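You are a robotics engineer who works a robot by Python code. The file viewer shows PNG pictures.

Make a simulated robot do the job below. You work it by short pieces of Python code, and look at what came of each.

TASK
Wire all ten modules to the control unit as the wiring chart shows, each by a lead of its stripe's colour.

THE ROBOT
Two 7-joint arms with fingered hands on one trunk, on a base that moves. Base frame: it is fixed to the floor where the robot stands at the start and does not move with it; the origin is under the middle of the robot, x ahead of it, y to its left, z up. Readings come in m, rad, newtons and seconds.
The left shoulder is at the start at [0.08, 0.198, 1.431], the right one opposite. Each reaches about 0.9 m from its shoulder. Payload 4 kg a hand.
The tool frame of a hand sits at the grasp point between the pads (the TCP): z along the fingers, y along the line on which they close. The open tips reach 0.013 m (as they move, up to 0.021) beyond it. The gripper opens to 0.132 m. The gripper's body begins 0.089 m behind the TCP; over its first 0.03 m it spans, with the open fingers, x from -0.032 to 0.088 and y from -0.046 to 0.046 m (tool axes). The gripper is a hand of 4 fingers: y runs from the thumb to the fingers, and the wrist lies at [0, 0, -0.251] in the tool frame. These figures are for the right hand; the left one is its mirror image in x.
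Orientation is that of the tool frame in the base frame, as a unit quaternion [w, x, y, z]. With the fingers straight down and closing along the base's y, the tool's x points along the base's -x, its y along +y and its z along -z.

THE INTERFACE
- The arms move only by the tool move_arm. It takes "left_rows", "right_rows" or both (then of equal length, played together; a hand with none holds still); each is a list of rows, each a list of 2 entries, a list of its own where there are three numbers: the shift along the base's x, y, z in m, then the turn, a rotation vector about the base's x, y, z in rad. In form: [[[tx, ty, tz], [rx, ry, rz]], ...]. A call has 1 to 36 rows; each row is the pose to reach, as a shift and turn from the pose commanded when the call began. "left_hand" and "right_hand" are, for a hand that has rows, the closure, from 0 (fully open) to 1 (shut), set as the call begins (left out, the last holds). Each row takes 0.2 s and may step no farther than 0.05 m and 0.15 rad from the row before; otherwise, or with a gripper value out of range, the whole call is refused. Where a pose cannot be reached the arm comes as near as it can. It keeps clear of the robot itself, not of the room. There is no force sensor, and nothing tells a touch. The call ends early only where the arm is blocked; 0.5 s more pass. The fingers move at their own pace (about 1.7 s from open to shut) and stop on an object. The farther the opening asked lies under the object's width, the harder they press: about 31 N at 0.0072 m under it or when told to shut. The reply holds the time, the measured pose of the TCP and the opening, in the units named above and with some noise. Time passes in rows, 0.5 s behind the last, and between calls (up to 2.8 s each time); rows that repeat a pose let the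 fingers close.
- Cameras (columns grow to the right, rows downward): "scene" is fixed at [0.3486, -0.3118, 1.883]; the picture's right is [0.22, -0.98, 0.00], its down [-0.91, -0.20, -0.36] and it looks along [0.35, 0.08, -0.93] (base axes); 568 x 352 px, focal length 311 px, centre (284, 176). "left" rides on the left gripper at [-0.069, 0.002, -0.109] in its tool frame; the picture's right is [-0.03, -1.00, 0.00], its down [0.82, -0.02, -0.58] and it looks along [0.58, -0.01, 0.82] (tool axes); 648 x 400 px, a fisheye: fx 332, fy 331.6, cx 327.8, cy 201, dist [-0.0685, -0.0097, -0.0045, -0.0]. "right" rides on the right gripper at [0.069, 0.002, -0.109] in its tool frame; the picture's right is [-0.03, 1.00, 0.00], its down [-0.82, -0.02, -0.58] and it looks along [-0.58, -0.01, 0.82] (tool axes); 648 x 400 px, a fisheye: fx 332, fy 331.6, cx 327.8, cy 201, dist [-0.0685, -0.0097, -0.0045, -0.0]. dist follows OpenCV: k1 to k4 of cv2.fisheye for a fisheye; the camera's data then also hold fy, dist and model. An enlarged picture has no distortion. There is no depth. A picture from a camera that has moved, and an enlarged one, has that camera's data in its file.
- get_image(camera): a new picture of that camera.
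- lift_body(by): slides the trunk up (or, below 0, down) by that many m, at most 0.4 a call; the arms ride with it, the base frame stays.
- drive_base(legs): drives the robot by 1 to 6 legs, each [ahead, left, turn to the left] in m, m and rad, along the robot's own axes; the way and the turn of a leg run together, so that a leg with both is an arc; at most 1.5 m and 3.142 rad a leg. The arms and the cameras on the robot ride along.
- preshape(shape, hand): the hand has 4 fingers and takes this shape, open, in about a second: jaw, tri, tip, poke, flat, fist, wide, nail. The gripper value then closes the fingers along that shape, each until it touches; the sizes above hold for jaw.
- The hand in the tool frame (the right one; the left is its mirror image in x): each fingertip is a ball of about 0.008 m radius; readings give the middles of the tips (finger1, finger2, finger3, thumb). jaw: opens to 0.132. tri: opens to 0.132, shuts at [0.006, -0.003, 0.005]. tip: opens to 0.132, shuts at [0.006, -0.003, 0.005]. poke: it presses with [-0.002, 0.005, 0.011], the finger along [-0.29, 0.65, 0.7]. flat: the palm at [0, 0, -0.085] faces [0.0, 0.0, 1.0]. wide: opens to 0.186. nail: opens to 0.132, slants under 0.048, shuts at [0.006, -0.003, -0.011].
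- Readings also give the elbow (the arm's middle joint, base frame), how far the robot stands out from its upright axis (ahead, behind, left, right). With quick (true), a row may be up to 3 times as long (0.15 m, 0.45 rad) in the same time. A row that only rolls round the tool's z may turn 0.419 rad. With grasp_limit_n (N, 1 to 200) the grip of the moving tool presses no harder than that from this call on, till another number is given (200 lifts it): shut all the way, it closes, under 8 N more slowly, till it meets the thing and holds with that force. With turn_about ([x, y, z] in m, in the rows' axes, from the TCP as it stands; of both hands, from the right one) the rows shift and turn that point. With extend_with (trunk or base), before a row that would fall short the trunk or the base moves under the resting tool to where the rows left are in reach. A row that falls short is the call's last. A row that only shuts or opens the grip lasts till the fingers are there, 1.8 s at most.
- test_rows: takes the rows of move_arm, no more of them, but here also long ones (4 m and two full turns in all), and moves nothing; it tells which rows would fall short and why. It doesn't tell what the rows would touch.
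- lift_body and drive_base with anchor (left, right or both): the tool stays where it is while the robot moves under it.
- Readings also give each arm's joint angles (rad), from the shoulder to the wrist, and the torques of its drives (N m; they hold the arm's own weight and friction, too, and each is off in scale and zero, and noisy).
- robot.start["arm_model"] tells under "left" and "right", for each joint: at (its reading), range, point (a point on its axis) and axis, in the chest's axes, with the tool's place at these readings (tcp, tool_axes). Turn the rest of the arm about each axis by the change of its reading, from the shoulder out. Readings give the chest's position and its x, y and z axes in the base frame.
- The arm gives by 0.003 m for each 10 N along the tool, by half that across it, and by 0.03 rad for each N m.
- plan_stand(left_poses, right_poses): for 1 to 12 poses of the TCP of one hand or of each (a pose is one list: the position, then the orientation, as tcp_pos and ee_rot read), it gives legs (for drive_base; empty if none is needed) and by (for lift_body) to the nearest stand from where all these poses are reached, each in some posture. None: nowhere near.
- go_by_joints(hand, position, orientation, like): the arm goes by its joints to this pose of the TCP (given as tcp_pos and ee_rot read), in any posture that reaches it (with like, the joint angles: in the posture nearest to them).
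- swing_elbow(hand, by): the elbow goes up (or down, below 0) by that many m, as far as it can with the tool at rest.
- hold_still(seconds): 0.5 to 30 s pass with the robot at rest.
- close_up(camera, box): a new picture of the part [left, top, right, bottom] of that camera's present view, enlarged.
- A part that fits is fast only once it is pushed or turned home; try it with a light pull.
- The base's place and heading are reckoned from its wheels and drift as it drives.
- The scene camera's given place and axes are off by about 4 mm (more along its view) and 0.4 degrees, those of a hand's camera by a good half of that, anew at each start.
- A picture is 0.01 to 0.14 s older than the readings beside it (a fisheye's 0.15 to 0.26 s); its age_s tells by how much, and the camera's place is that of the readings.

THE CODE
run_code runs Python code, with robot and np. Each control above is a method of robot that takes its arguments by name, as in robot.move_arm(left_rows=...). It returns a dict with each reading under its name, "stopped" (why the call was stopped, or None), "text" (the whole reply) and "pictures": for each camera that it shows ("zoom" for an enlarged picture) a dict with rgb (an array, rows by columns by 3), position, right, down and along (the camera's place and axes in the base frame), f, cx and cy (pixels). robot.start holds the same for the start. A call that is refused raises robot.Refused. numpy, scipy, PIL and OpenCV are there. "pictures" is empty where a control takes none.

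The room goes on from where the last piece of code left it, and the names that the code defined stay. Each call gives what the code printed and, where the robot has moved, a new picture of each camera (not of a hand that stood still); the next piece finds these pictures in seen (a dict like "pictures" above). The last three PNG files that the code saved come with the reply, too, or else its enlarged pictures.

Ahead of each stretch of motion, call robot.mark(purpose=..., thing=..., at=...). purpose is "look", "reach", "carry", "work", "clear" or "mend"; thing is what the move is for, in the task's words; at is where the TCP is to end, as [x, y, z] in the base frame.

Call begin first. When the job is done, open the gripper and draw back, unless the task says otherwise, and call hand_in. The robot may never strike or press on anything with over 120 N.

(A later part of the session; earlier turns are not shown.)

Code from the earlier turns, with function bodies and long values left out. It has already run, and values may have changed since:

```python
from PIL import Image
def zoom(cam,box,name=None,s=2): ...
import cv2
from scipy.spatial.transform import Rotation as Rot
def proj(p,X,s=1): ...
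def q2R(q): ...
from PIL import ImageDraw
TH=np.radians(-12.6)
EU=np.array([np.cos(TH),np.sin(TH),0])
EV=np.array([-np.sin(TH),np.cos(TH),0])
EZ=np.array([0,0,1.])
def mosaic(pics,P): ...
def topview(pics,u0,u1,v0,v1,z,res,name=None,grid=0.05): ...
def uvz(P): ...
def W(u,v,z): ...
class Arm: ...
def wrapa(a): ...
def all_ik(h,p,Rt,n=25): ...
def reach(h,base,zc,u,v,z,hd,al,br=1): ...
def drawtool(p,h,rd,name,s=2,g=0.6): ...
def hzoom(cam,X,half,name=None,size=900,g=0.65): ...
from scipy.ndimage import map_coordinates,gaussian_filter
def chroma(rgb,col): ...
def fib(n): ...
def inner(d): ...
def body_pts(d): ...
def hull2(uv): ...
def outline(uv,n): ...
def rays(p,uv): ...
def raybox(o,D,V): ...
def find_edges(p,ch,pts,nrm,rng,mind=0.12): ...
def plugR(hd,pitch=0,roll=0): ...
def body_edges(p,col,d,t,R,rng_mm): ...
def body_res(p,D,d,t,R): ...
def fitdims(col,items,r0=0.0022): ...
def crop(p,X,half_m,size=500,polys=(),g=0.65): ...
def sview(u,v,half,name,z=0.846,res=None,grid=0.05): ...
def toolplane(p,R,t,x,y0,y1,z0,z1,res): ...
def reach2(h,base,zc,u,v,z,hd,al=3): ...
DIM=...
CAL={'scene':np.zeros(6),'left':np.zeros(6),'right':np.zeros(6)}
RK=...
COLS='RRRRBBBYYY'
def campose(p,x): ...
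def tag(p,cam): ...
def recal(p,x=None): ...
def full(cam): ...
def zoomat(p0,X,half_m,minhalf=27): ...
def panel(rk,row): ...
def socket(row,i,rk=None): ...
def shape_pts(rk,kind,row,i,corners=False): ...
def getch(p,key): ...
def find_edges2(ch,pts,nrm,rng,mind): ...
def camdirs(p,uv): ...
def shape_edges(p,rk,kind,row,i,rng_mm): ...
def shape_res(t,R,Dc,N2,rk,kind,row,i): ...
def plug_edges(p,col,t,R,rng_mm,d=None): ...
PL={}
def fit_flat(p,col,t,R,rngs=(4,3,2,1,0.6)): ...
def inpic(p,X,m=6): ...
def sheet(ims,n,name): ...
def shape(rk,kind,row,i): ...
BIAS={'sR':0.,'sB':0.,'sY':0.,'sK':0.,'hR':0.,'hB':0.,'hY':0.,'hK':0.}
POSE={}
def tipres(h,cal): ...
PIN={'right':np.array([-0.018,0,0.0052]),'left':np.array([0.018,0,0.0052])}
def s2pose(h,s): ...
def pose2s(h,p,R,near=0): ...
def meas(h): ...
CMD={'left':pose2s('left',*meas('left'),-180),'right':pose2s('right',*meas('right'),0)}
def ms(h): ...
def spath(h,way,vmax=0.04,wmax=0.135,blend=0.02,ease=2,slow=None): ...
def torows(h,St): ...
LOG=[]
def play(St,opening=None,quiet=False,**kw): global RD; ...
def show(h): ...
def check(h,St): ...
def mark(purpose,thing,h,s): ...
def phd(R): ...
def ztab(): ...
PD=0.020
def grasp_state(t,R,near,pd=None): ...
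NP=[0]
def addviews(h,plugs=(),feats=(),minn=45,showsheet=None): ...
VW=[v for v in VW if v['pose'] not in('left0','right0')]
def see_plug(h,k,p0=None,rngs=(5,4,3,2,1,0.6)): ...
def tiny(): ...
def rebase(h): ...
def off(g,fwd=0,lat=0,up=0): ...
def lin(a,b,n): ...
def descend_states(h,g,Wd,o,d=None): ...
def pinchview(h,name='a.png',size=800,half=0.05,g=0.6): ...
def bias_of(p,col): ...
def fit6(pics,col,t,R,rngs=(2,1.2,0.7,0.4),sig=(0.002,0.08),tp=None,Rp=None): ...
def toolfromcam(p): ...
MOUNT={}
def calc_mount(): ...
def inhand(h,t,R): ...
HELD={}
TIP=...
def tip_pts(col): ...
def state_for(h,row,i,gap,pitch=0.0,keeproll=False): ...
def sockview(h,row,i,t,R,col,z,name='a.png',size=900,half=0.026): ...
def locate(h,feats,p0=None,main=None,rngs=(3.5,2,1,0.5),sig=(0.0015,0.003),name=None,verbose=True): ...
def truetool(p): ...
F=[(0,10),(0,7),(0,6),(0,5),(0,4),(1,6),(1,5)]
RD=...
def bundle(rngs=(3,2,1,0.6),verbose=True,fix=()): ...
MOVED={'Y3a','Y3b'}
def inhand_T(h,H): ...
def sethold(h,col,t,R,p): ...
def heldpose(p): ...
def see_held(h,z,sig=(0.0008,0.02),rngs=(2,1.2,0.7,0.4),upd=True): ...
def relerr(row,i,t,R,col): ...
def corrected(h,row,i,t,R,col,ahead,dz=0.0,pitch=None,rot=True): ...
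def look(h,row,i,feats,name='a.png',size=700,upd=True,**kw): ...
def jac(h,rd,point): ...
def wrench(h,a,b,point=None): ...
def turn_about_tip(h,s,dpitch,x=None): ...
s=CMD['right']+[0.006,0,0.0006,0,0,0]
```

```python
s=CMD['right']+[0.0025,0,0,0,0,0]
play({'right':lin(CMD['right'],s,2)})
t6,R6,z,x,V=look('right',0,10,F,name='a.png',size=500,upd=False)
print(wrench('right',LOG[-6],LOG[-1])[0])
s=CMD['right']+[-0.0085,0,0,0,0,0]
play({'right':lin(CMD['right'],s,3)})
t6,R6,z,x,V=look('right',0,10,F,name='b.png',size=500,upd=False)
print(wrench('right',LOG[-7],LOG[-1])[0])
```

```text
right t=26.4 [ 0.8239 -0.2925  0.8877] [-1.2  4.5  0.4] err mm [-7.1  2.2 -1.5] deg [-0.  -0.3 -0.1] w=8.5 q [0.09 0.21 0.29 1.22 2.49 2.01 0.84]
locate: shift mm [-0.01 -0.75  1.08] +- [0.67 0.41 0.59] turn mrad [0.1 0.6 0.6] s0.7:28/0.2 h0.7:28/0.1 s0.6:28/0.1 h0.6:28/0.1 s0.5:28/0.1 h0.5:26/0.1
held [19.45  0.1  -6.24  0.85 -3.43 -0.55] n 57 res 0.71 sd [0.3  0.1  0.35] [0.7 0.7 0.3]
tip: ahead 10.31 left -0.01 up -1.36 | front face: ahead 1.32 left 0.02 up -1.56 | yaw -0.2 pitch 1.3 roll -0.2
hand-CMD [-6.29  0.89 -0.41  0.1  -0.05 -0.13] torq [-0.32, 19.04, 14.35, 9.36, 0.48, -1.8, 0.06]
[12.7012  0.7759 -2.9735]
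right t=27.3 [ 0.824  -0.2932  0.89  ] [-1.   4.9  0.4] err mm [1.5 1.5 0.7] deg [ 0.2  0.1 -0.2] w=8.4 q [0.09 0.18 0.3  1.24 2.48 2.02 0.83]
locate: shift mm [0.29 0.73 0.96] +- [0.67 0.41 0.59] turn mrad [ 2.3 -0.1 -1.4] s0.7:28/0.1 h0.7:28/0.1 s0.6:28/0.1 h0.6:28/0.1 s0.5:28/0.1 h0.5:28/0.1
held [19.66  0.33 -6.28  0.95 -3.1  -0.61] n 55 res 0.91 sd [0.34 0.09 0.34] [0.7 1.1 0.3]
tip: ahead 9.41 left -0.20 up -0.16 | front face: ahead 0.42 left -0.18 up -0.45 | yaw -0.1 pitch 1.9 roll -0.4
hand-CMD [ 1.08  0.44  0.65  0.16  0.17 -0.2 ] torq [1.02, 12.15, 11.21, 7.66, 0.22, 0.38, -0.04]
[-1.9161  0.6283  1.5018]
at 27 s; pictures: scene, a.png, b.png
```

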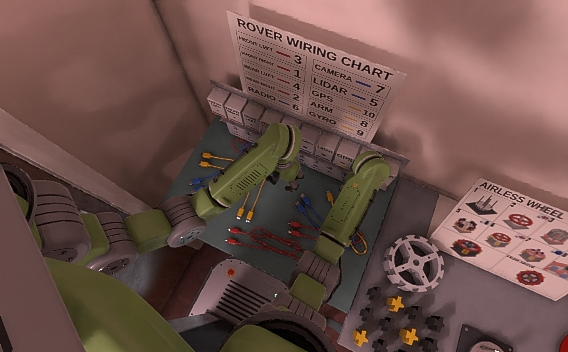

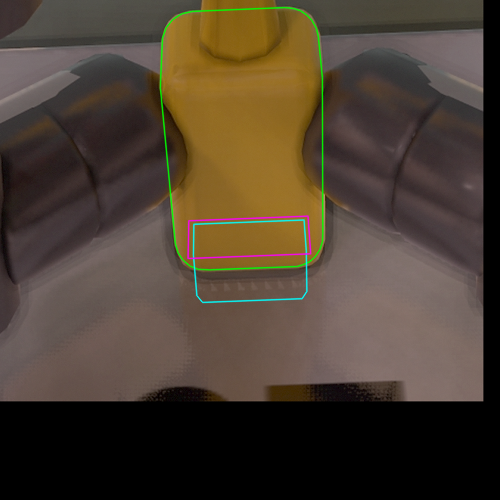

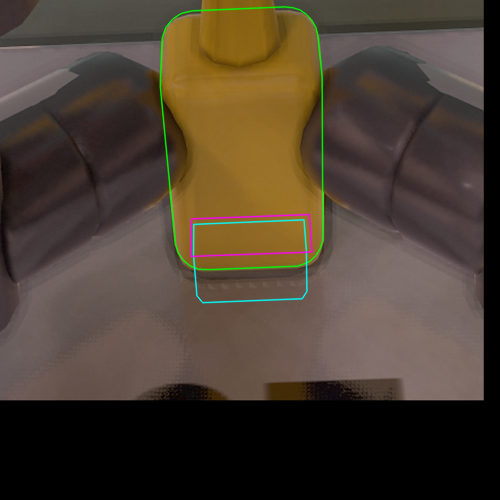

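```python
for L in LOG[-9:]:
    s=pose2s('right',np.array(L['right_tcp_pos']),q2R(L['right_ee_rot']));print(np.round(s,3),L['stands out'][0],round(L['stands out'][0]+0.2505-s[0],4))
gB=grasp_state(*PL['B3a'],0);gR=grasp_state(*PL['R1b'],-100);print(gB,gR,CMD)
for a,b in(('B3a','B3b'),('R1b','R1a')):
    t,R=PL[a];ta,Ra=PL[b];print(a,(ta-0.02*Ra[:,0]-t)@R)
c=CMD['right']
StR=spath('right',[c+[-0.001,0,0.006,0,0,0],c+[-0.02,0,0.04,0,0,0],off(gB,0,0,0.075),off(gB,0,-0.003,0.04)])
StL=spath('left',[[0.74,0.0,0.96,-120,2.5,0],off(gR,0,0,0.09)])
print(len(StR),len(StL),check('right',StR),check('left',StL));tiny()
```

```text
[ 0.75  -0.298  0.87  26.039  2.771  0.02 ] 0.553 0.0534
[ 0.806 -0.291  0.889  0.195  1.709  0.186] 0.588 0.0329
[ 0.812 -0.295  0.888 -0.957  1.466  0.29 ] 0.594 0.0321
[ 0.817 -0.292  0.888 -1.071  1.351  0.277] 0.599 0.0323
[ 0.816 -0.292  0.888 -1.101  4.325  0.52 ] 0.584 0.0183
[ 0.818 -0.294  0.888 -1.212  4.565  0.438] 0.585 0.017
[ 0.824 -0.294  0.888 -1.098  4.566  0.433] 0.59 0.0164
[ 0.824 -0.292  0.888 -1.211  4.452  0.424] 0.591 0.0176
[ 0.824 -0.293  0.89  -0.982  4.922  0.355] 0.588 0.0145
[ 0.7149 -0.1852  0.8511 56.0212  2.5     0.    ] [  0.773   -0.0256   0.8511 -94.355    2.5      0.    ] {'left': array([   0.6954,   -0.0764,    0.9824, -180.0296,    0.2404,   -0.0887]), 'right': array([ 0.8225, -0.2947,  0.8892, -1.1716,  4.772 ,  0.5375])}
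B3a [-0.0176  0.0342  0.    ]
R1b [-0.0099  0.0354  0.    ]
11 13 every row is in reach
right fingertips at the last pose, as now bent (base frame): [[0.624, -0.353, 0.89], [0.65, -0.328, 0.891], [0.667, -0.347, 0.891], [0.641, -0.371, 0.89]] every row is in reach
left fingertips at the last pose, as now bent (base frame): [[0.737, -0.152, 0.94], [0.726, -0.186, 0.941], [0.77, -0.2, 0.941], [0.781, -0.165, 0.94]]
at 27 s; pictures: scene
```

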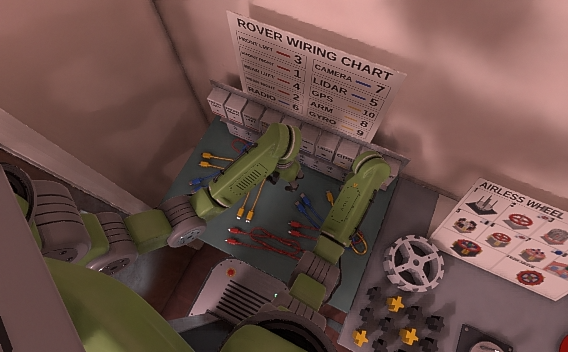

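```python
PH=0.010
def cmdcam(p,dz=0.0003):
    """the picture with its camera placed by the commanded pose (finer than one noisy reading)"""
    h=p['cam'];Rt=p['R0']@MOUNT[h][1].T;pin=W(*CMD[h][:3])+[0,0,dz];p['t0']=pin-Rt@PIN[h]+Rt@MOUNT[h][0];return recal(p)
def see_plug(h,k,rngs=(5,4,3,2,1,0.6),name='a.png',others=(),half=0.045):
    p0=cmdcam(full(h));t,R=PL[k];t=np.r_[t[:2],ztab()+0.0065];z=cmdcam(zoomat(p0,t-0.016*R[:,0],half))
    t2,R2,n,e=fit_flat(z,k[0],t,R,rngs);print(k,h,'moved mm',np.round(uvz(t2-t)*1000,1),'hd',round(phd(R2),1),'n',n,'res',round(e,2))
    t6,R6,n6,e6,sd=fit6([z],k[0],t2,R2,(1,0.6,0.4),(0.003,0.15));print('  free fit: d mm',np.round(uvz(t6-t2)*1000,1),'ypr',np.round(Rot.from_matrix(R2.T@R6).as_euler('ZYX',degrees=True),1),n6,round(e6,2))
    polys=[(t2+body_pts(DIM[k[0]])@R2.T,(0,255,0),True),(t2+tip_pts(k[0])@R2.T,(0,255,255),True)]
    if name: Image.fromarray(crop(z,t2-0.016*R2[:,0],half,700,polys)).save(name)
    return t2,R2,n,z
c=CMD['right']
StR=np.r_[[c,c],spath('right',[c+[-0.001,0,0.008,0,0,0],c+[-0.02,0,0.04,0,0,0],off(gB,0,0,0.075),off(gB,0,-0.003,0.04)])]
StL=spath('left',[[0.72,0.10,0.98,-96,2.5,0]])
mark('reach','blue lead, plug for port 7','right',gB)
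play({'right':StR,'left':StL},{'right':0.0235,'left':0.0215})
t,R,n,z=see_plug('right','B3a')
```

```text
right t=31.0 [ 0.7171 -0.1849  0.8911] [56.2  2.7 -0.1] err mm [-0.2  2.   0. ] deg [ 0.2  0.2 -0.1] w=23.5 q [-0.13 -0.11  0.38  1.54  2.39  2.22 -0.06]
left t=31.0 [0.7205 0.0994 0.98  ] [-96.    2.3   0.2] err mm [ 0.5 -0.6  0. ] deg [-0.  -0.2  0.2] w=20.8 q [-0.03 -0.14  0.68  1.48  2.04  2.69 -1.2 ]
B3a right moved mm [-2.  -4.2  0. ] hd 60.4 n 24 res 0.01
  free fit: d mm [-0.1 -0.1  0.3] ypr [ 0.2 -0.8  0.3] 24 0.27
at 31 s; pictures: scene, right, left, a.png
```

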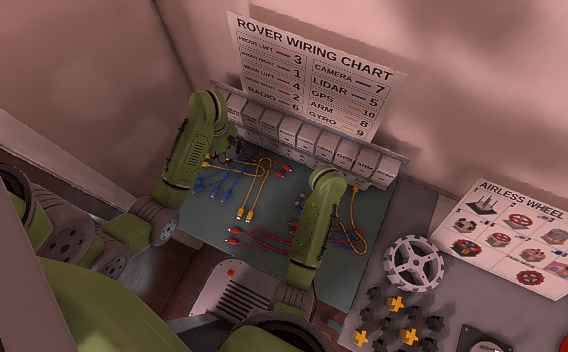

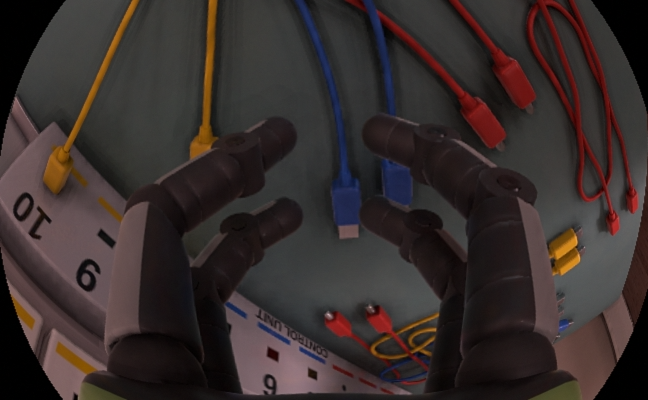

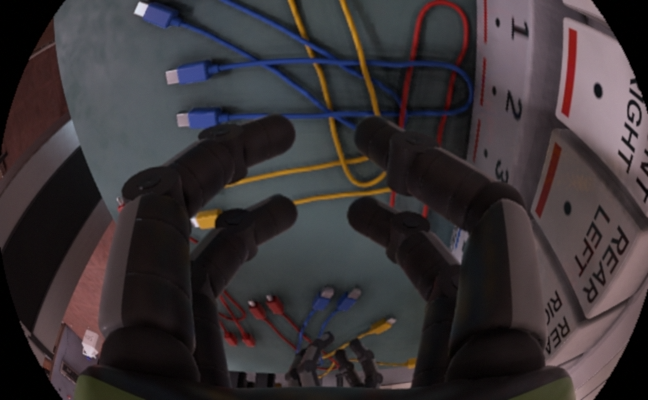

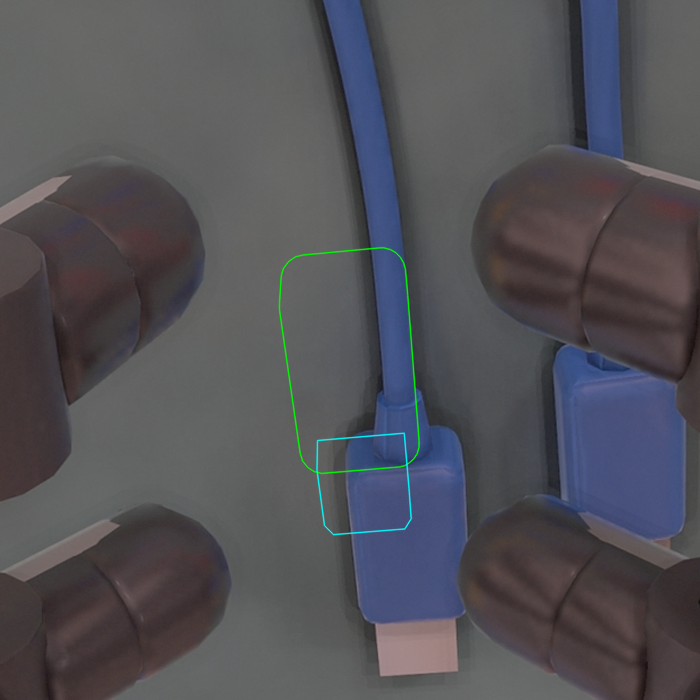

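```python
from scipy import ndimage as ndi
def colmask(im,col):
    a=im.astype(np.float32);R,G,B=a[...,0],a[...,1],a[...,2]
    if col=='R': return (R>1.9*G+8)&(R>1.7*B+8)
    if col=='B': return (B>1.35*R+6)&(B>1.15*G)
    return (R>2.2*B+10)&(G>1.5*B+5)&(G>0.45*R)
def detect(pics,u0=0.43,u1=0.84,v0=-0.43,v1=0.31,cols='RBY',res=0.0005,z=None):
    z=z or ztab()+0.0065;us=np.arange(u1,u0,-res)-res/2;vs=np.arange(v1,v0,-res)-res/2
    im=mosaic(pics,us[:,None,None]*EU+vs[None,:,None]*EV+z*EZ);out=[]
    for col in cols:
        m=colmask(im,col).astype(np.uint8);m=cv2.morphologyEx(m,cv2.MORPH_CLOSE,np.ones((3,3),np.uint8))
        k=int(0.0115/res)|1;o=cv2.morphologyEx(m,cv2.MORPH_OPEN,cv2.getStructuringElement(cv2.MORPH_ELLIPSE,(k,k)));lab,n=ndi.label(o)
        for j in range(1,n+1):
            yy,xx=np.nonzero(lab==j);area=len(yy)*res*res*1e6
            if area<200: continue
            P=np.c_[us[yy],vs[xx]];c=P.mean(0);best=None
            for a in np.radians(np.arange(0,360,4)):
                f=np.array([np.cos(a),np.sin(a)]);l=np.array([-f[1],f[0]])
                def samp(xs,ys):
                    Q=c+np.array(xs)[:,None,None]*f+np.array(ys)[None,:,None]*l;return map_coordinates(m,[(u1-Q[...,0])/res-.5,(v1-Q[...,1])/res-.5],order=0).mean()
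                sc_=2*samp(np.linspace(-.012,.012,9),[-.005,0,.005])+samp(np.linspace(-.032,-.016,9),[-.001,0,.001])-0.7*samp(np.linspace(.02,.026,4),[-.003,0,.003])-0.5*samp(np.linspace(-.012,.012,7),[-.013,.013])
                if best is None or sc_>best[0]: best=(sc_,a)
            R=plugR(TH+best[1]);t=W(c[0],c[1],z)+0.014*R[:,0];out.append(dict(col=col,t=t,R=R,area=area,score=best[0]))
    return out
def bestpic(pics,X):
    return max(pics,key=lambda p:min(*proj(p,X)[0],*(np.array(p['rgb'].shape[1::-1])-proj(p,X)[0])))
def stiles(): return [tag(zoom('scene',[x,y,x+114,y+70]),'scene') for x in (160,235,310) for y in (85,140,195,250)]
def survey(name='a.png',pics=None,res=0.0006,box=(0.43,0.88,-0.43,0.32)):
    pics=pics or stiles();C=detect(pics)
    im=topview(pics,*box,ztab()+0.0065,res);d=ImageDraw.Draw(im)
    for j,c in enumerate(C):
        p=bestpic(pics,c['t']-0.014*c['R'][:,0]);t,R,n,e=fit_flat(p,c['col'],c['t'],c['R'],(3,2,1,0.7))
        if n>30: c['t'],c['R']=t,R
        P=uvz(c['t']);print(j,c['col'],np.round(P[:2],4),round(phd(c['R'])),'n',n,'area',round(c['area']))
        x,y=(box[3]-P[1])/res,(box[1]-P[0])/res;a=np.radians(phd(c['R']));d.line([(x,y),(x-30*np.sin(a),y-30*np.cos(a))],fill=(0,255,255));d.text((x-40*np.sin(a)-3,y-40*np.cos(a)-5),str(j),fill=(255,255,255))
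    if name: im.save(name)
    return C
def find_near(h,col,X,half=0.06,hd=None):
    p0=cmdcam(full(h));z=cmdcam(zoomat(p0,X,half));P=uvz(X)
    C=detect([z],P[0]-half-.03,P[0]+half+.03,P[1]-half-.03,P[1]+half+.03,col)
    C=[c for c in C if hd is None or abs(wrapa(np.radians(phd(c['R'])-hd)))<1.0]
    C.sort(key=lambda c:np.linalg.norm(c['t']-X));print([(np.round(uvz(c['t'])[:2],4).tolist(),round(phd(c['R'])),round(c['area'])) for c in C]);return C
C=survey('b.png')
Cn=find_near('right','B',PL['B3a'][0]+0.02*PL['B3a'][1][:,0]);PL['B3a']=(Cn[0]['t'],Cn[0]['R']);MOVED|={'B3a','B3b','R4a','R4b'}
t,R,n,z=see_plug('right','B3a');PL['B3a']=(t,R)
```

```text
0 R [ 0.8055 -0.0584] -96 n 34 area 500
1 R [ 0.7718 -0.0451] -96 n 60 area 495
2 R [ 0.646  -0.1502] 24 n 12 area 364
3 R [ 0.5852 -0.1671] -172 n 31 area 207
4 R [0.5231 0.0302] 106 n 64 area 429
5 R [0.4888 0.0219] 104 n 53 area 425
6 B [0.6087 0.1433] 178 n 69 area 530
7 B [0.6088 0.1031] 174 n 64 area 514
8 B [0.6161 0.2281] 140 n 26 area 379
9 B [0.5896 0.2081] 142 n 83 area 561
10 Y [ 0.8513 -0.297 ] 2 n 33 area 213
11 Y [0.6914 0.2405] 100 n 30 area 501
12 Y [ 0.5823 -0.0083] -173 n 62 area 507
13 Y [0.5782 0.0255] -174 n 66 area 520
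[([0.7329, -0.1465], 60, 527), ([0.6978, -0.139], 80, 409)]
B3a right moved mm [0.2 0.2 0. ] hd 59.5 n 79 res 0.05
  free fit: d mm [ 0.3  0.5 -0.7] ypr [0.  0.2 0.1] 79 0.38
at 31 s; pictures: b.png, a.png
```

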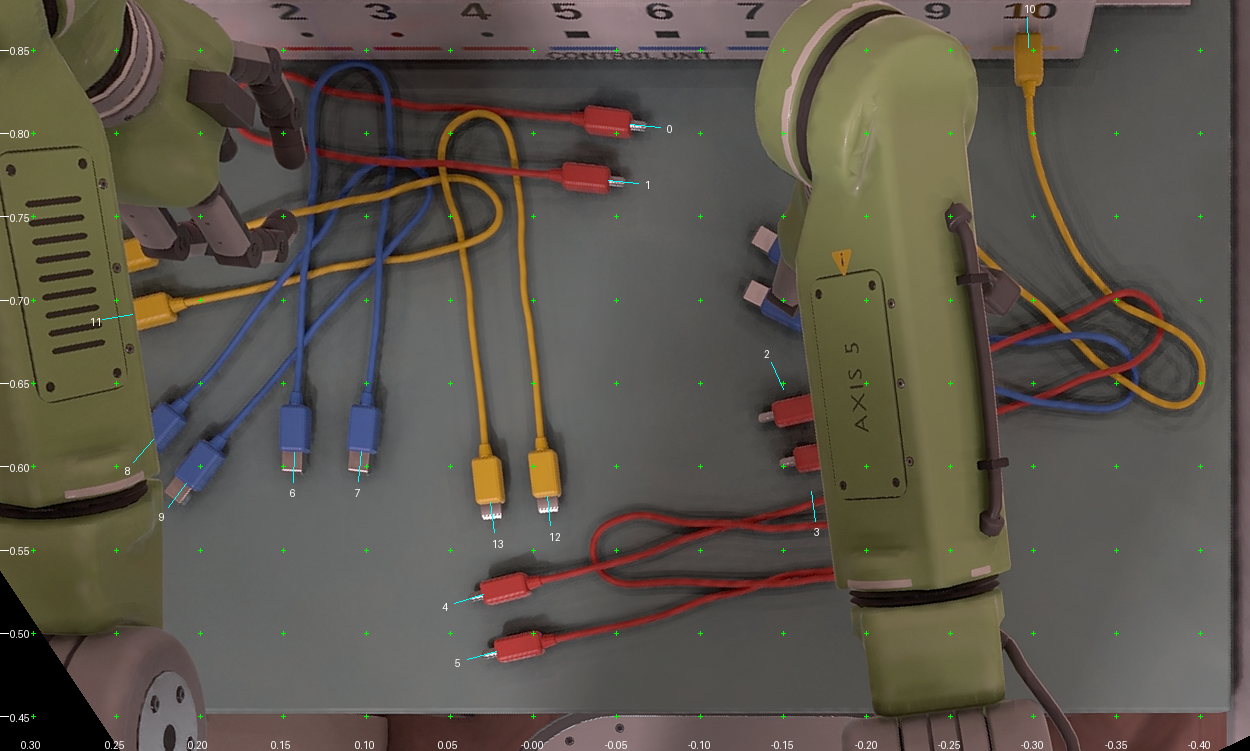

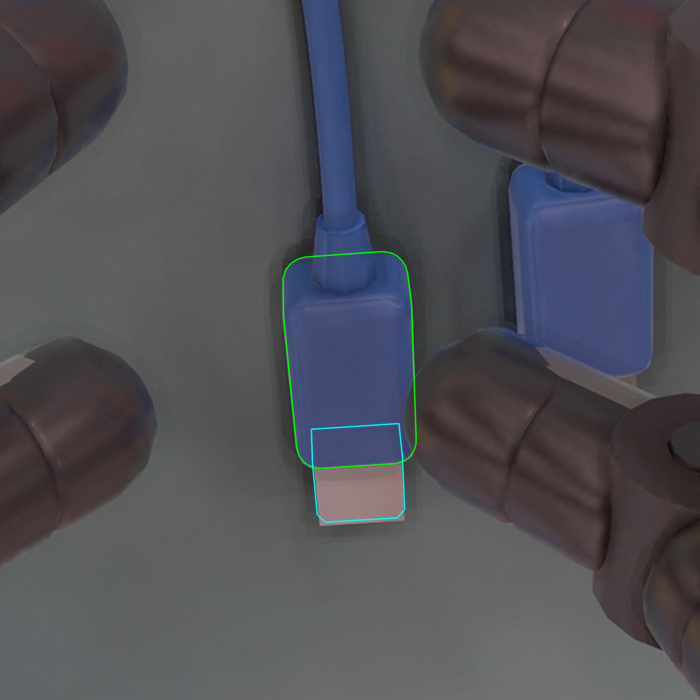

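```python
pL=full('left');ims=[]
for k in('B3a','B2a','B2b','B1b'):
    t,R=PL[k];z=zoomat(pL,t,0.024);t2,R2,n,e=fit_flat(z,'B',t,R,(4,3,2,1,0.6));t6,R6,n6,e6,sd=fit6([z],'B',t2,R2,(1,0.6,0.4),(0.002,0.02))
    ims.append(crop(z,t6+0.004*R6[:,0],0.016,600,[(t6+tip_pts('B')@R6.T,(0,255,255),True)],g=0.55));print(k,n,n6)
sheet(ims,2,'a.png')
```

```text
B3a 69 69
B2a 83 81
B2b 74 75
B1b 93 92
at 31 s; pictures: a.png
```

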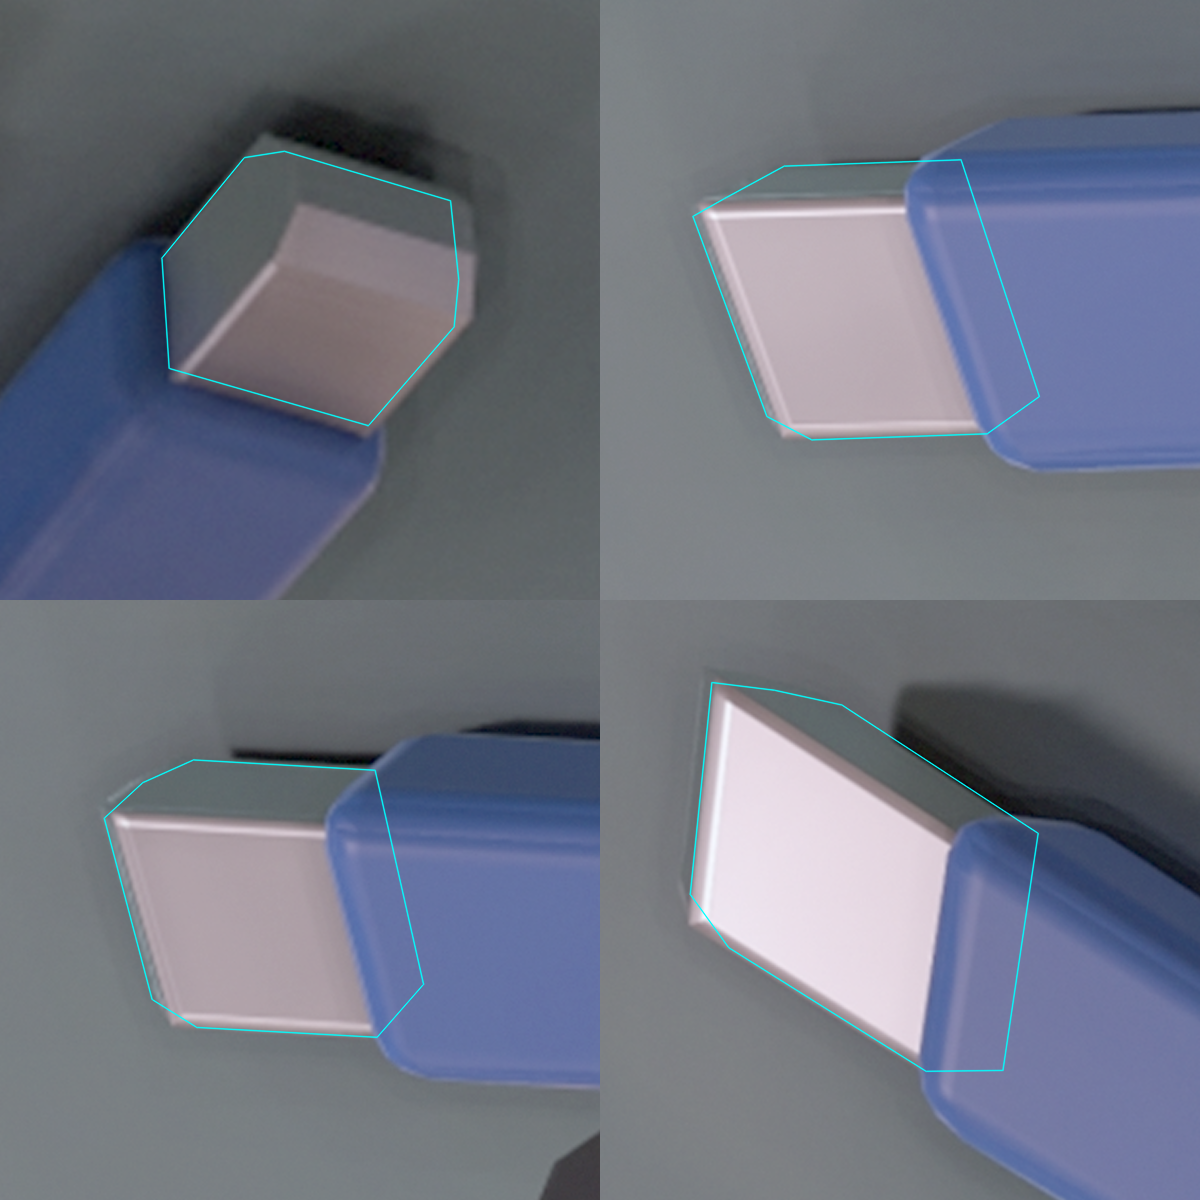

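```python
TIP['B']=dict(L=0.013,w=0.012,h=0.008,cz=0.0023,cy=0.0001,cl=0.0018)
t,R=PL['B3a'];z=cmdcam(zoomat(cmdcam(full('right')),t-0.016*R[:,0],0.05))
tb,Rb,n,e=fit_flat(z,'B',t+R@np.array([-0.012,0.029,0]),R,(4,3,2,1,0.6));d=(tb-0.008*Rb[:,0]-t)@R;print(d,phd(Rb),n);PL['B3b']=(tb,Rb)
def grab(h,k,d=None,o=None,pd=None,thing='',dz=0):
    col=k[0];t,R=PL[k];g=grasp_state(t,R,CMD[h][3],pd);g[2]+=dz;Wd=DIM[col]['W'];o=o or Wd+0.0075
    mark('reach',thing,h,g)
    if not play({h:descend_states(h,g,Wd,o,d)},quiet=True): return None
    return g
def pinch(h,k,name='a.png'):
    """close, then measure the plug in the pinch while it still lies on the table"""
    col=k[0];play({h:[CMD[h]]*4},{h:DIM[col]['W']-0.0075});print(RD[h+'_fingertips'])
    t,R=PL[k];z=cmdcam(zoomat(cmdcam(full(h)),t-0.012*R[:,0],0.034))
    t2,R2,n,e=fit_flat(z,col,t,R,(4,3,2,1,0.6));sethold(h,col,t2,R2,z);print('flat',inhand_T(h,HELD[h]),n)
    t6,R6=see_held(h,z,sig=(0.001,0.02))
    if name: Image.fromarray(crop(z,t2-0.012*R2[:,0],0.034,600,[(t6+body_pts(DIM[col])@R6.T,(0,255,0),True),(t6+tip_pts(col)@R6.T,(0,255,255),True)])).save(name)
    MOVED.add(k)
g=grab('right','B3a',d[1],thing='blue lead, plug for port 7');show('right')
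t,R,n,z=see_plug('right','B3a',name='b.png',half=0.04);PL['B3a']=(t,R);e=(t-PD*R[:,0]-W(*CMD['right'][:3]))@R;print('plug from pinch',e*1000)
if abs(e[0])<0.003 and abs(e[1])<0.004 and n>50: pinch('right','B3a')
```

```text
[-0.0199  0.0295  0.    ] 63.700156814615895 48
right t=33.5 [ 0.723  -0.1633  0.8529] [59.4  2.6  0.1] err mm [-1.6  1.2  2.3] deg [-0.1  0.1  0.1] w=23.5 q [-0.18 -0.03  0.28  1.44  2.49  2.04  0.03]
B3a right moved mm [-0.7 -0.4  0. ] hd 59.5 n 80 res 0.08
  free fit: d mm [ 0.5  1.  -1.3] ypr [ 0.2  1.1 -0.1] 86 0.3
plug from pinch [-0.7361  2.3461 -3.5   ]
right t=35.3 [ 0.7229 -0.1634  0.8527] [59.4  2.5 -0.1] err mm [-1.7  1.1  2.1] deg [-0.1 -0.  -0.1] w=8.3 q [-0.18 -0.03  0.28  1.44  2.49  2.04  0.03]
[[0.0184, 0.0076, 0.0028], [-0.018, 0.0149, 0.0048], [-0.0178, -0.0137, 0.0054], [0.0176, -0.009, 0.0034]]
flat [20.79  0.81 -4.7   0.62 -2.47  0.02] 61
held [21.15  0.84 -5.25  0.88 -3.28 -0.08] n 57 res 0.65 sd [0.25 0.27 0.43] [0.8 0.8 0.4]
at 35 s; pictures: scene, right, b.png, a.png
```

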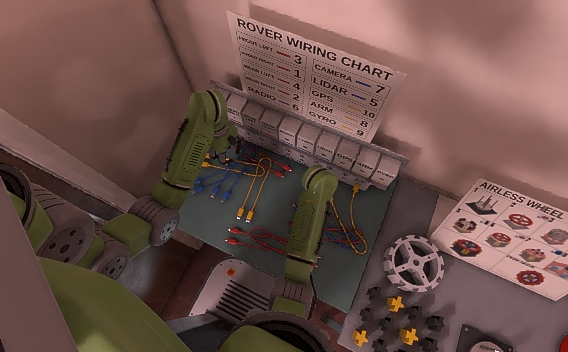

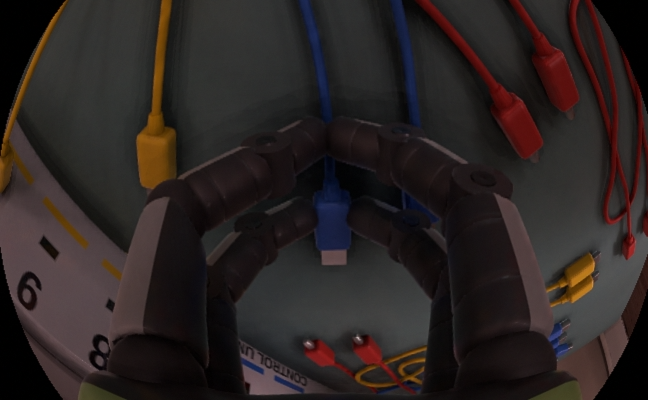

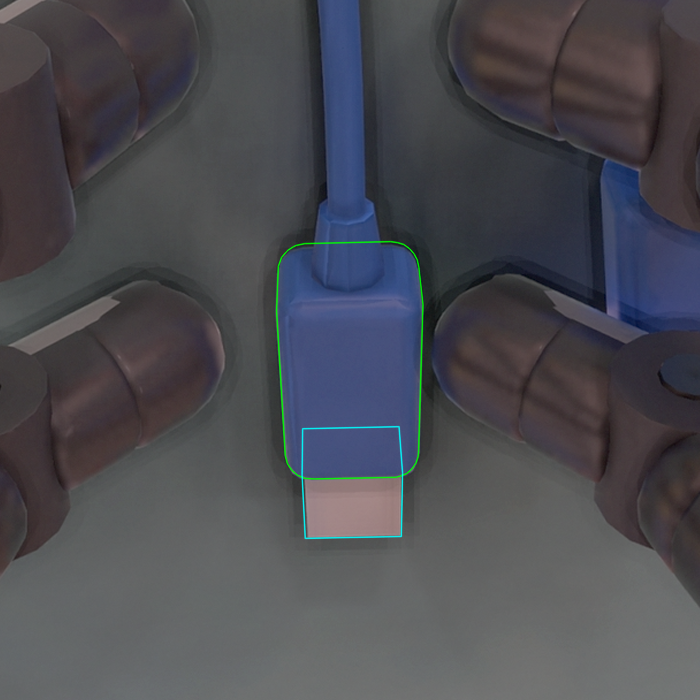

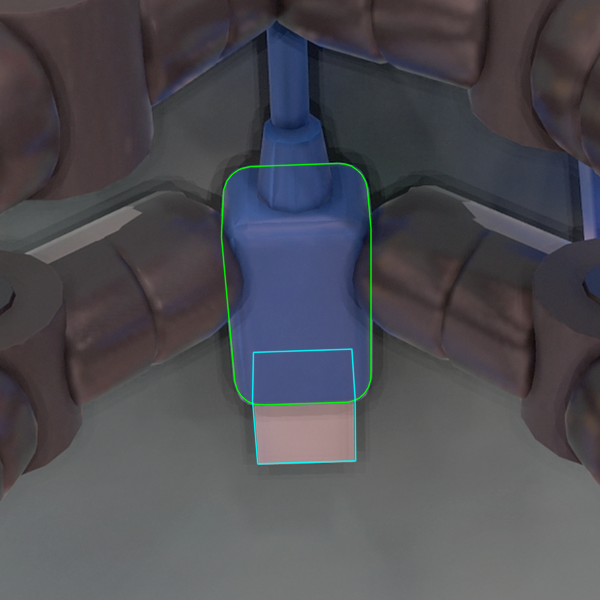

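```python
USED={(0,10)}
def occluded(uv):
    x,y=uv
    for P in([(85,400),(100,220),(135,175),(205,135),(285,105),(322,125),(305,165),(265,200),(320,195),(320,232),(258,280),(245,400)],[(565,400),(565,215),(520,160),(440,115),(350,105),(335,140),(395,195),(345,192),(345,235),(420,290),(420,400)]):
        if cv2.pointPolygonTest(np.array(P,np.float32),(float(x),float(y)),True)>-6: return True
    return y>380 or np.hypot(x-327.8,y-201)>318
def autofeats(p0,n=7):
    C=[]
    for row in(0,1):
        for i in range(1,11):
            X=socket(row,i)-0.011*EZ
            if (X-p0['position'])@p0['along']<0.03: continue
            uv=proj(p0,X)[0]
            if 5<uv[0]<643 and 5<uv[1]<395 and not occluded(uv): C.append((np.linalg.norm(X-p0['position']),(row,i)))
    return [f for _,f in sorted(C)[:n]]
def locate(h,feats,p0=None,main=None,rngs=(3.5,2,1,0.5),sig=(0.0012,0.003),verbose=True,x0=None):
    p0=p0 or full(h);V=[]
    for row,i in feats:
        ism=bool(main and main[0]==(row,i))
        z=main[1] if ism else zoomat(p0,socket(row,i)-0.011*EZ,0.026)
        if z is None: continue
        for kind in('stripe','hole'):
            if kind=='hole' and (row,i) in USED: continue
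            if kind=='stripe' and ism: continue
            if inpic(z,shape(RK,kind,row,i)[0],2): V.append(dict(p=z,f=(kind,row,i),w=4 if ism and kind=='hole' else 1))
    x=np.zeros(6) if x0 is None else x0.copy();sg=np.r_[[sig[0]]*3,[sig[1]]*3];A=np.diag(1/sg**2);A_=[]
    for rng in rngs:
        A_=[]
        for v in V:
            recal(v['p'],CAL[h]+x);v['D'],v['N']=shape_edges(v['p'],RK,*v['f'],rng)
            if len(v['D'])>=(10 if v['w']>1 else 17): A_.append(v)
        if not A_: print('no marks');return x,V
        def rr(x):
            o=[]
            for v in A_:
                t,R=campose(v['p'],CAL[h]+x);kind,row,i=v['f'];pm=np.linalg.norm(socket(row,i)-t)/min(v['p']['f'],2000)
                o.append((shape_res(t,R,v['D'],v['N'],RK,*v['f'])-BIAS['h'+(COLS[i-1] if kind=='stripe' else 'K')]*pm)/np.hypot(0.6*pm,0.00008))
            return o
        ww=np.concatenate([np.full(len(v['D']),0.15*v['w']) for v in A_])
        for it in range(3):
            r0=np.concatenate(rr(x));J=np.array([(np.concatenate(rr(x+1e-6*e))-r0)/1e-6 for e in np.eye(6)]).T
            w=ww/(1+(r0/max(1.5,rng*3))**2)**2;A=J.T@(J*w[:,None])+np.diag(1/sg**2);x=x+np.linalg.solve(A,-J.T@(w*r0)-x/sg**2)
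    for v in V: recal(v['p'],CAL[h]+x)
    if verbose:
        Rc=p0['R0'];C=np.linalg.inv(A)[:3,:3];B=np.array([EU,EV,EZ])@Rc
        print('locate',np.round(B@x[:3]*1000,1),'+-',np.round(np.sqrt(np.diag(B@C@B.T))*1000,2),np.round(B@x[3:]*1000,1),' '.join('%s%d.%d:%d/%.1f'%(v['f'][0][0],v['f'][1],v['f'][2],len(v['D']),np.median(np.abs(r_))) for v,r_ in zip(A_,rr(x))))
    return x,V
LAST={}
def look(h,row,i,name='a.png',size=600,upd=True,keep=False,**kw):
    p0=full(h);t,R=heldpose(p0);col=HELD[h]['col'];z=zoomat(p0,[t-0.024*R[:,0],socket(row,i)],0.017)
    x,V=locate(h,[(row,i)]+[f for f in autofeats(p0) if f!=(row,i)],p0,main=((row,i),z),**kw);recal(z,CAL[h]+x)
    t,R=see_held(h,z,upd=upd);a,f,e=relerr(row,i,t,R,col);tp=pose2s(h,*truetool(z),CMD[h][3]);print('hand-CMD',np.round((tp-CMD[h])*[1000,1000,1000,1,1,1],1))
    if keep:
        NP[0]+=1;pid='%s%d'%(h,NP[0]);POSE[pid]=x.copy()
        for v in V:
            if len(v['D'])>=22: VW.append(dict(p=v['p'],feat=v['f'],pose=pid))
    im=sockview(h,row,i,t,R,col,z,name,size,0.028);LAST[h]=dict(t=t,R=R,z=z,a=a,f=f,e=e,im=im,tp=tp);return a,f,e
def carry(h,row,i,thing,via=(),lift=0.03,pitch=0.5,gap=0.006):
    col=HELD[h]['col'];s=state_for(h,row,i,TIP[col]['L']+gap,pitch);c=CMD[h]
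    if col=='R': s[5]=0
    way=[c+[0,0,lift,0,0,0]]+[np.array(v,float) for v in via]+[s+[-0.025,0,0.004,0,0,0],s]
    St=spath(h,way,vmax=0.03,wmax=0.135,blend=0.015,slow=(0.006,0.003));tx=check(h,St)
    if 'every row' not in tx: print(tx);return False
    mark('carry',thing,h,s);return play({h:St})
carry('right',0,7,'blue lead, plug to port 7')
look('right',0,7,keep=True)
```

```text
right t=38.5 [ 0.8022 -0.1361  0.8902] [-0.6  3.8  0.2] err mm [-0.4  2.4  0.6] deg [0.2 0.  0.1] w=7.5 q [-0.27  0.24  0.18  1.34  2.42  2.07  1.14]
locate [-0.3  0.2  0.6] +- [0.44 0.34 0.42] [ 1.3 -0.7  0.5] h0.7:17/0.1 s0.3:28/0.1 h0.3:24/0.4 s0.2:28/0.1 h0.2:24/0.2
held [21.56  1.05 -4.95  2.34 -3.15 -0.59] n 44 res 1.14 sd [0.43 0.11 0.4 ] [0.8 1.1 0.3]
tip: ahead -5.86 left 2.55 up 1.27 | front face: ahead -18.85 left 2.17 up 1.12 | yaw 1.7 pitch 0.7 roll -0.5
hand-CMD [-0.2  1.9  0.8  0.2  0.   0.1]
at 39 s; pictures: scene, right, a.png
```

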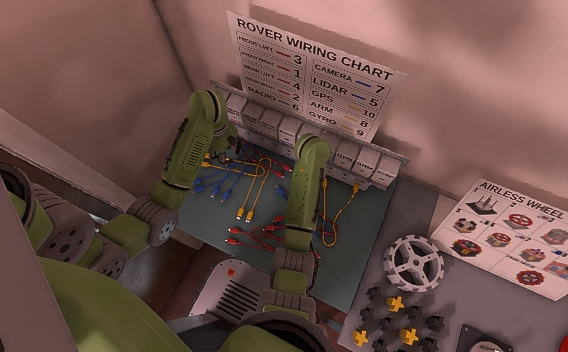

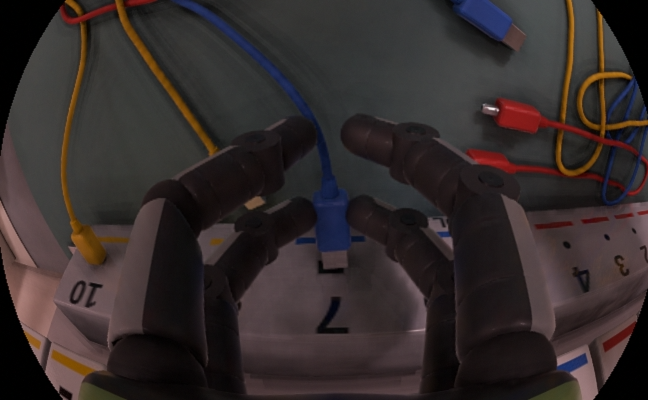

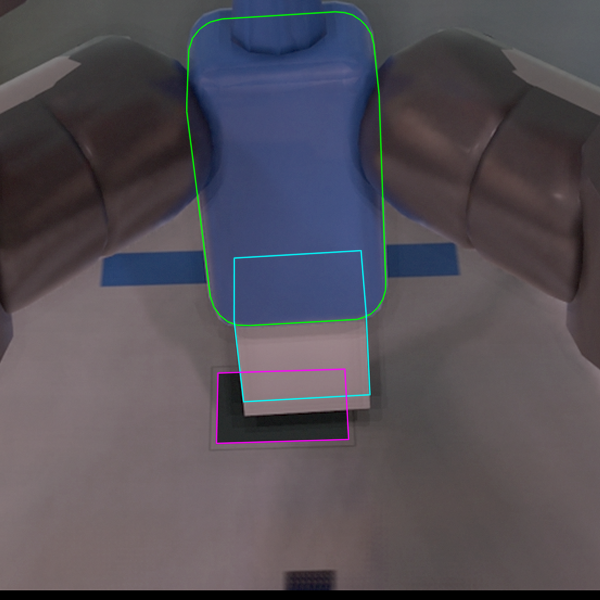

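```python
z=LAST['right']['z'];t6,R6=see_held('right',z,sig=(0.001,(0.03,0.2,0.05)),rngs=(3,2,1.2,0.7,0.4));relerr(0,7,t6,R6,'B')
a=sockview('right',0,7,t6,R6,'B',z,None,700,0.03)
pL=full('left');zL=zoomat(pL,[t6],0.035)
xl,VL=locate('left',autofeats(pL),pL);recal(zL,CAL['left']+xl)
b=sockview('left',0,7,t6,R6,'B',zL,None,700,0.035);sheet([a,b],2,'a.png');print(RD['right_fingertips'])
```

```text
held [21.39  1.18 -4.09  2.92  2.63 -0.35] n 63 res 0.49 sd [0.35 0.09 0.42] [0.8 1.1 0.3]
tip: ahead -6.18 left 2.81 up 3.42 | front face: ahead -19.08 left 2.30 up 1.97 | yaw 2.2 pitch 6.4 roll -0.3
locate [ 2.3 -0.8  0.3] +- [0.32 0.34 0.16] [ 0.  -3.3  0.2] s1.2:28/0.2 h1.2:24/0.3 s1.3:28/0.7 h1.3:24/0.5 s0.1:28/0.3 h0.1:24/0.6 s0.2:28/0.3 h0.2:24/0.5
[[0.0183, 0.0123, 0.0051], [-0.0182, 0.0145, 0.0056], [-0.0184, -0.0133, 0.0057], [0.0185, -0.0116, 0.0046]]
at 43 s; pictures: a.png
```

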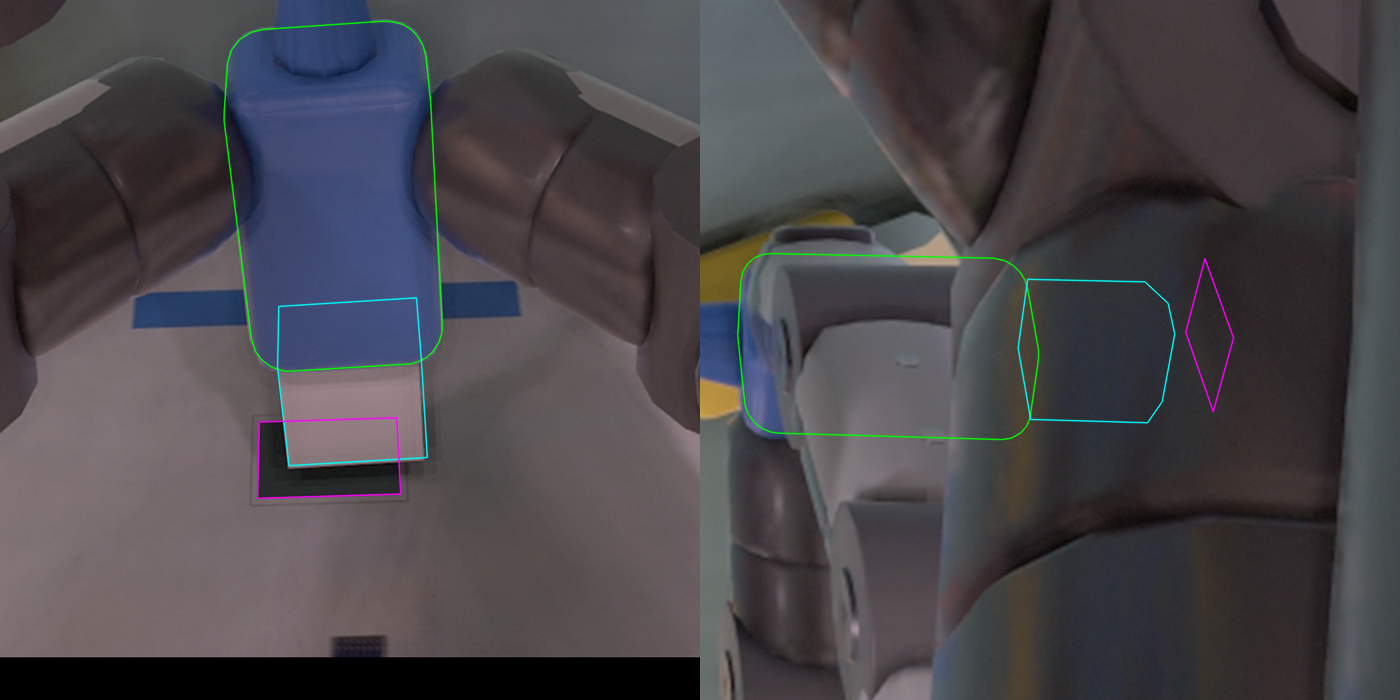

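```python
def see_held(h,z,sig=(0.001,(0.03,0.08,0.04)),rngs=(3,2,1.2,0.7,0.4),upd=True):
    t,R=heldpose(z);col=HELD[h]['col'];t6,R6,n,e,sd=fit6([z],col,t,R,rngs,sig)
    old=HELD[h];sethold(h,col,t6,R6,z);print('held',inhand_T(h,HELD[h]),'n',n,'res %.2f'%e)
    if not upd: HELD[h]=old
    return t6,R6
DZ={'Y':-0.0004,'B':-0.0002,'R':-0.0002}
def to_mouth(h,row,i,ahead=-0.0015,amin=0.5,pitch=0.7):
    L=LAST[h];col=HELD[h]['col'];al_=CMD[h][4]+(pitch-L['e'][1]);pitch+=max(0,amin-al_)
    s=corrected(h,row,i,L['t'],L['R'],col,ahead,DZ[col],pitch)
    if col=='R': s[5]=CMD[h][5]
    c=CMD[h];d=s-c;n=int(max(2,np.ceil(max(np.linalg.norm(d[1:3])/0.002,np.abs(d[3:]).max()/2))))
    mid=s.copy();mid[0]=c[0]+min(d[0],0.4*d[0])
    return play({h:lin(c,mid,n)+[s]})
look('right',0,7,name=None)
mark('work','blue lead, plug into port 7','right',CMD['right']+[0.019,0,0,0,0,0])
to_mouth('right',0,7)
look('right',0,7)
```

```text
locate [-0.5  0.2  0.7] +- [0.44 0.35 0.43] [ 1.  -0.7  0.2] h0.7:16/0.0 s0.3:28/0.2 h0.3:24/0.5 s0.2:28/0.2 h0.2:24/0.2
held [21.72  0.9  -2.65  2.38  6.59 -0.19] n 57 res 0.52
tip: ahead -6.42 left 2.34 up 6.07 | front face: ahead -19.20 left 1.97 up 3.72 | yaw 1.7 pitch 10.4 roll -0.1
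hand-CMD [-0.6  1.8  1.1  0.2  0.   0.1]
right t=47.8 [ 0.8058 -0.1368  0.8852] [-2.5  0.7 -0. ] err mm [-1.8  3.1 -0.1] deg [ 0.   0.2 -0.1] w=7.5 q [-0.26  0.3   0.16  1.25  2.42  2.1   1.15]
locate [-0.2  0.   0.9] +- [0.35 0.23 0.33] [ 0.5 -0.6  1.8] h0.7:16/0.0 s0.4:28/0.1 h0.4:24/0.3 s0.3:28/0.2 h0.3:24/0.3 s0.2:28/0.1 h0.2:24/0.2
held [21.9   0.93 -2.49  2.17  7.88 -0.52] n 57 res 0.56
tip: ahead -1.85 left -0.02 up 0.48 | front face: ahead -14.70 left 0.02 up -1.49 | yaw -0.2 pitch 8.7 roll -0.5
hand-CMD [-1.1  1.9  1.1  0.2  0.3 -0.1]
at 49 s; pictures: scene, right, a.png
```

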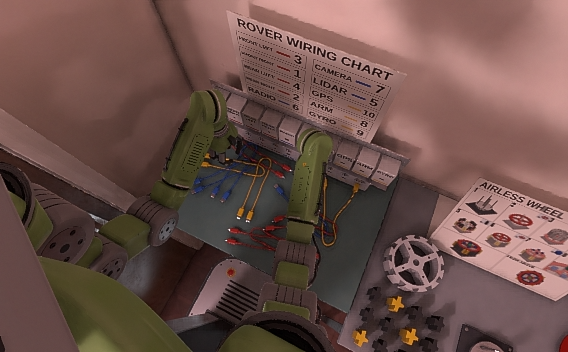

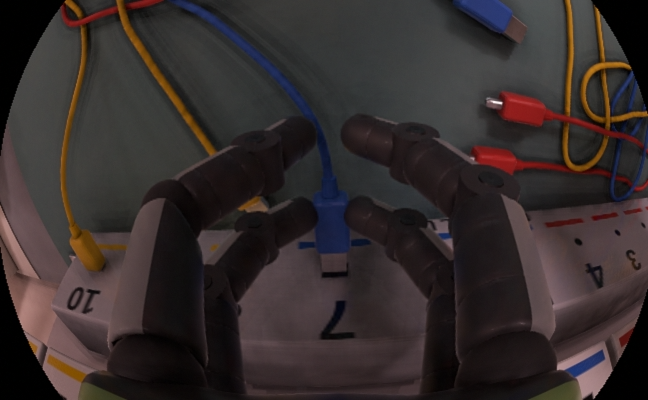

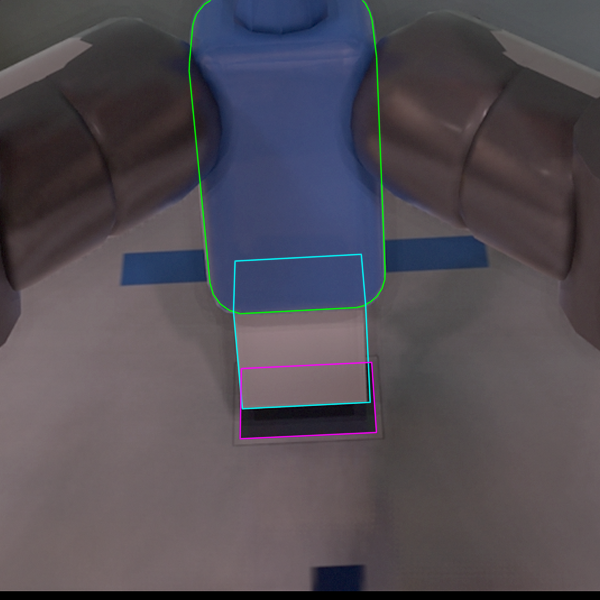

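```python
def level_state(h,row,i,depth,L=None):
    """CMD state with the plug level on the socket's axis, its tip 'depth' inside, the hand's turn kept"""
    L=L or LAST[h];col=HELD[h]['col'];o,n,l=panel(RK,row);B=np.array([n,l,EZ]).T
    pin=W(*L['tp'][:3]);Pp=L['R'].T@(pin-L['t']);e=np.radians(L['e'])
    want=socket(row,i)+(depth-TIP[col]['L'])*n+B@plugR(0,0,e[2])@Pp+DZ[col]*EZ
    s=L['cmd'].copy();s[:3]+=uvz(want-pin);return s
def enter(h,row,i,press=0.0055,stop=None):
    L=LAST[h];L['cmd']=CMD[h].copy();col=HELD[h]['col'];Lt=TIP[col]['L'];c=CMD[h].copy();a=L['a']
    s1=c+[0.0028-a[0],-a[1],DZ[col]-a[2],0,0,0];s0=s1.copy();s0[0]=c[0]+max(0,-a[0]-0.001)
    s2=level_state(h,row,i,0.006);n2=int(max(1,np.ceil(abs(s2[2]-s1[2])/0.0018)))
    s3=level_state(h,row,i,Lt+press if stop is None else stop);n3=int(np.ceil((s3[0]-s2[0])/0.0025))
    L['base']=LOG[-1];L['home']=level_state(h,row,i,Lt)
    ok=play({h:[s0]+lin(s0,s1,2)+lin(s1,s2,n2)+lin(s2,s3,n3)})
    print('force',wrench(h,L['base'],LOG[-1])[0].round(1));return ok
def seated(h,row,i,name='a.png',size=500):
    keep=LAST[h];a,f,e=look(h,row,i,name=name,size=size,upd=True);LAST[h]['base']=keep.get('base');LAST[h]['home']=keep.get('home')
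    gap=-(f[0]+0.95*f[2]);print('gap mm %.2f'%(gap*1000));return gap
look('right',0,7,name=None)
enter('right',0,7,stop=0.010)
seated('right',0,7)
```

```text
locate [-0.2  0.2  0.8] +- [0.35 0.23 0.33] [ 0.5 -0.4  1.6] h0.7:16/0.0 s0.4:28/0.1 h0.4:24/0.4 s0.3:28/0.2 h0.3:24/0.3 s0.2:28/0.1 h0.2:24/0.2
held [21.96  0.66 -2.18  1.68  8.74 -0.42] n 56 res 0.67
tip: ahead -1.80 left -0.24 up 0.88 | front face: ahead -14.62 left -0.08 up -1.28 | yaw -0.7 pitch 9.6 roll -0.4
hand-CMD [-1.1  2.   1.   0.2  0.3 -0.1]
right t=54.8 [ 0.8159 -0.1379  0.8897] [-2.2  0.3  0. ] err mm [-4.   2.2 -0.3] deg [ 0.3 -0.2 -0. ] w=7.5 q [-0.25  0.35  0.15  1.21  2.43  2.09  1.14]
force [ 6.3 -0.6  1.1]
locate [-0.8  0.2  0.2] +- [0.21 0.18 0.26] [0.4 0.1 0.4] h0.7:15/0.1 s1.5:21/0.3 h1.5:28/0.1 s0.4:28/0.1 h0.4:24/0.5 s0.3:28/0.2 h0.3:24/0.3 s0.2:28/0.1 h0.2:24/0.2
held [21.15  0.79 -5.18  1.98  0.83 -0.54] n 62 res 0.51
tip: ahead 7.65 left -0.22 up -0.74 | front face: ahead -5.34 left -0.13 up -1.03 | yaw -0.4 pitch 1.3 roll -0.5
hand-CMD [-3.2  2.  -0.3  0.2 -0.  -0. ]
gap mm 6.32
at 55 s; pictures: scene, right, a.png
```

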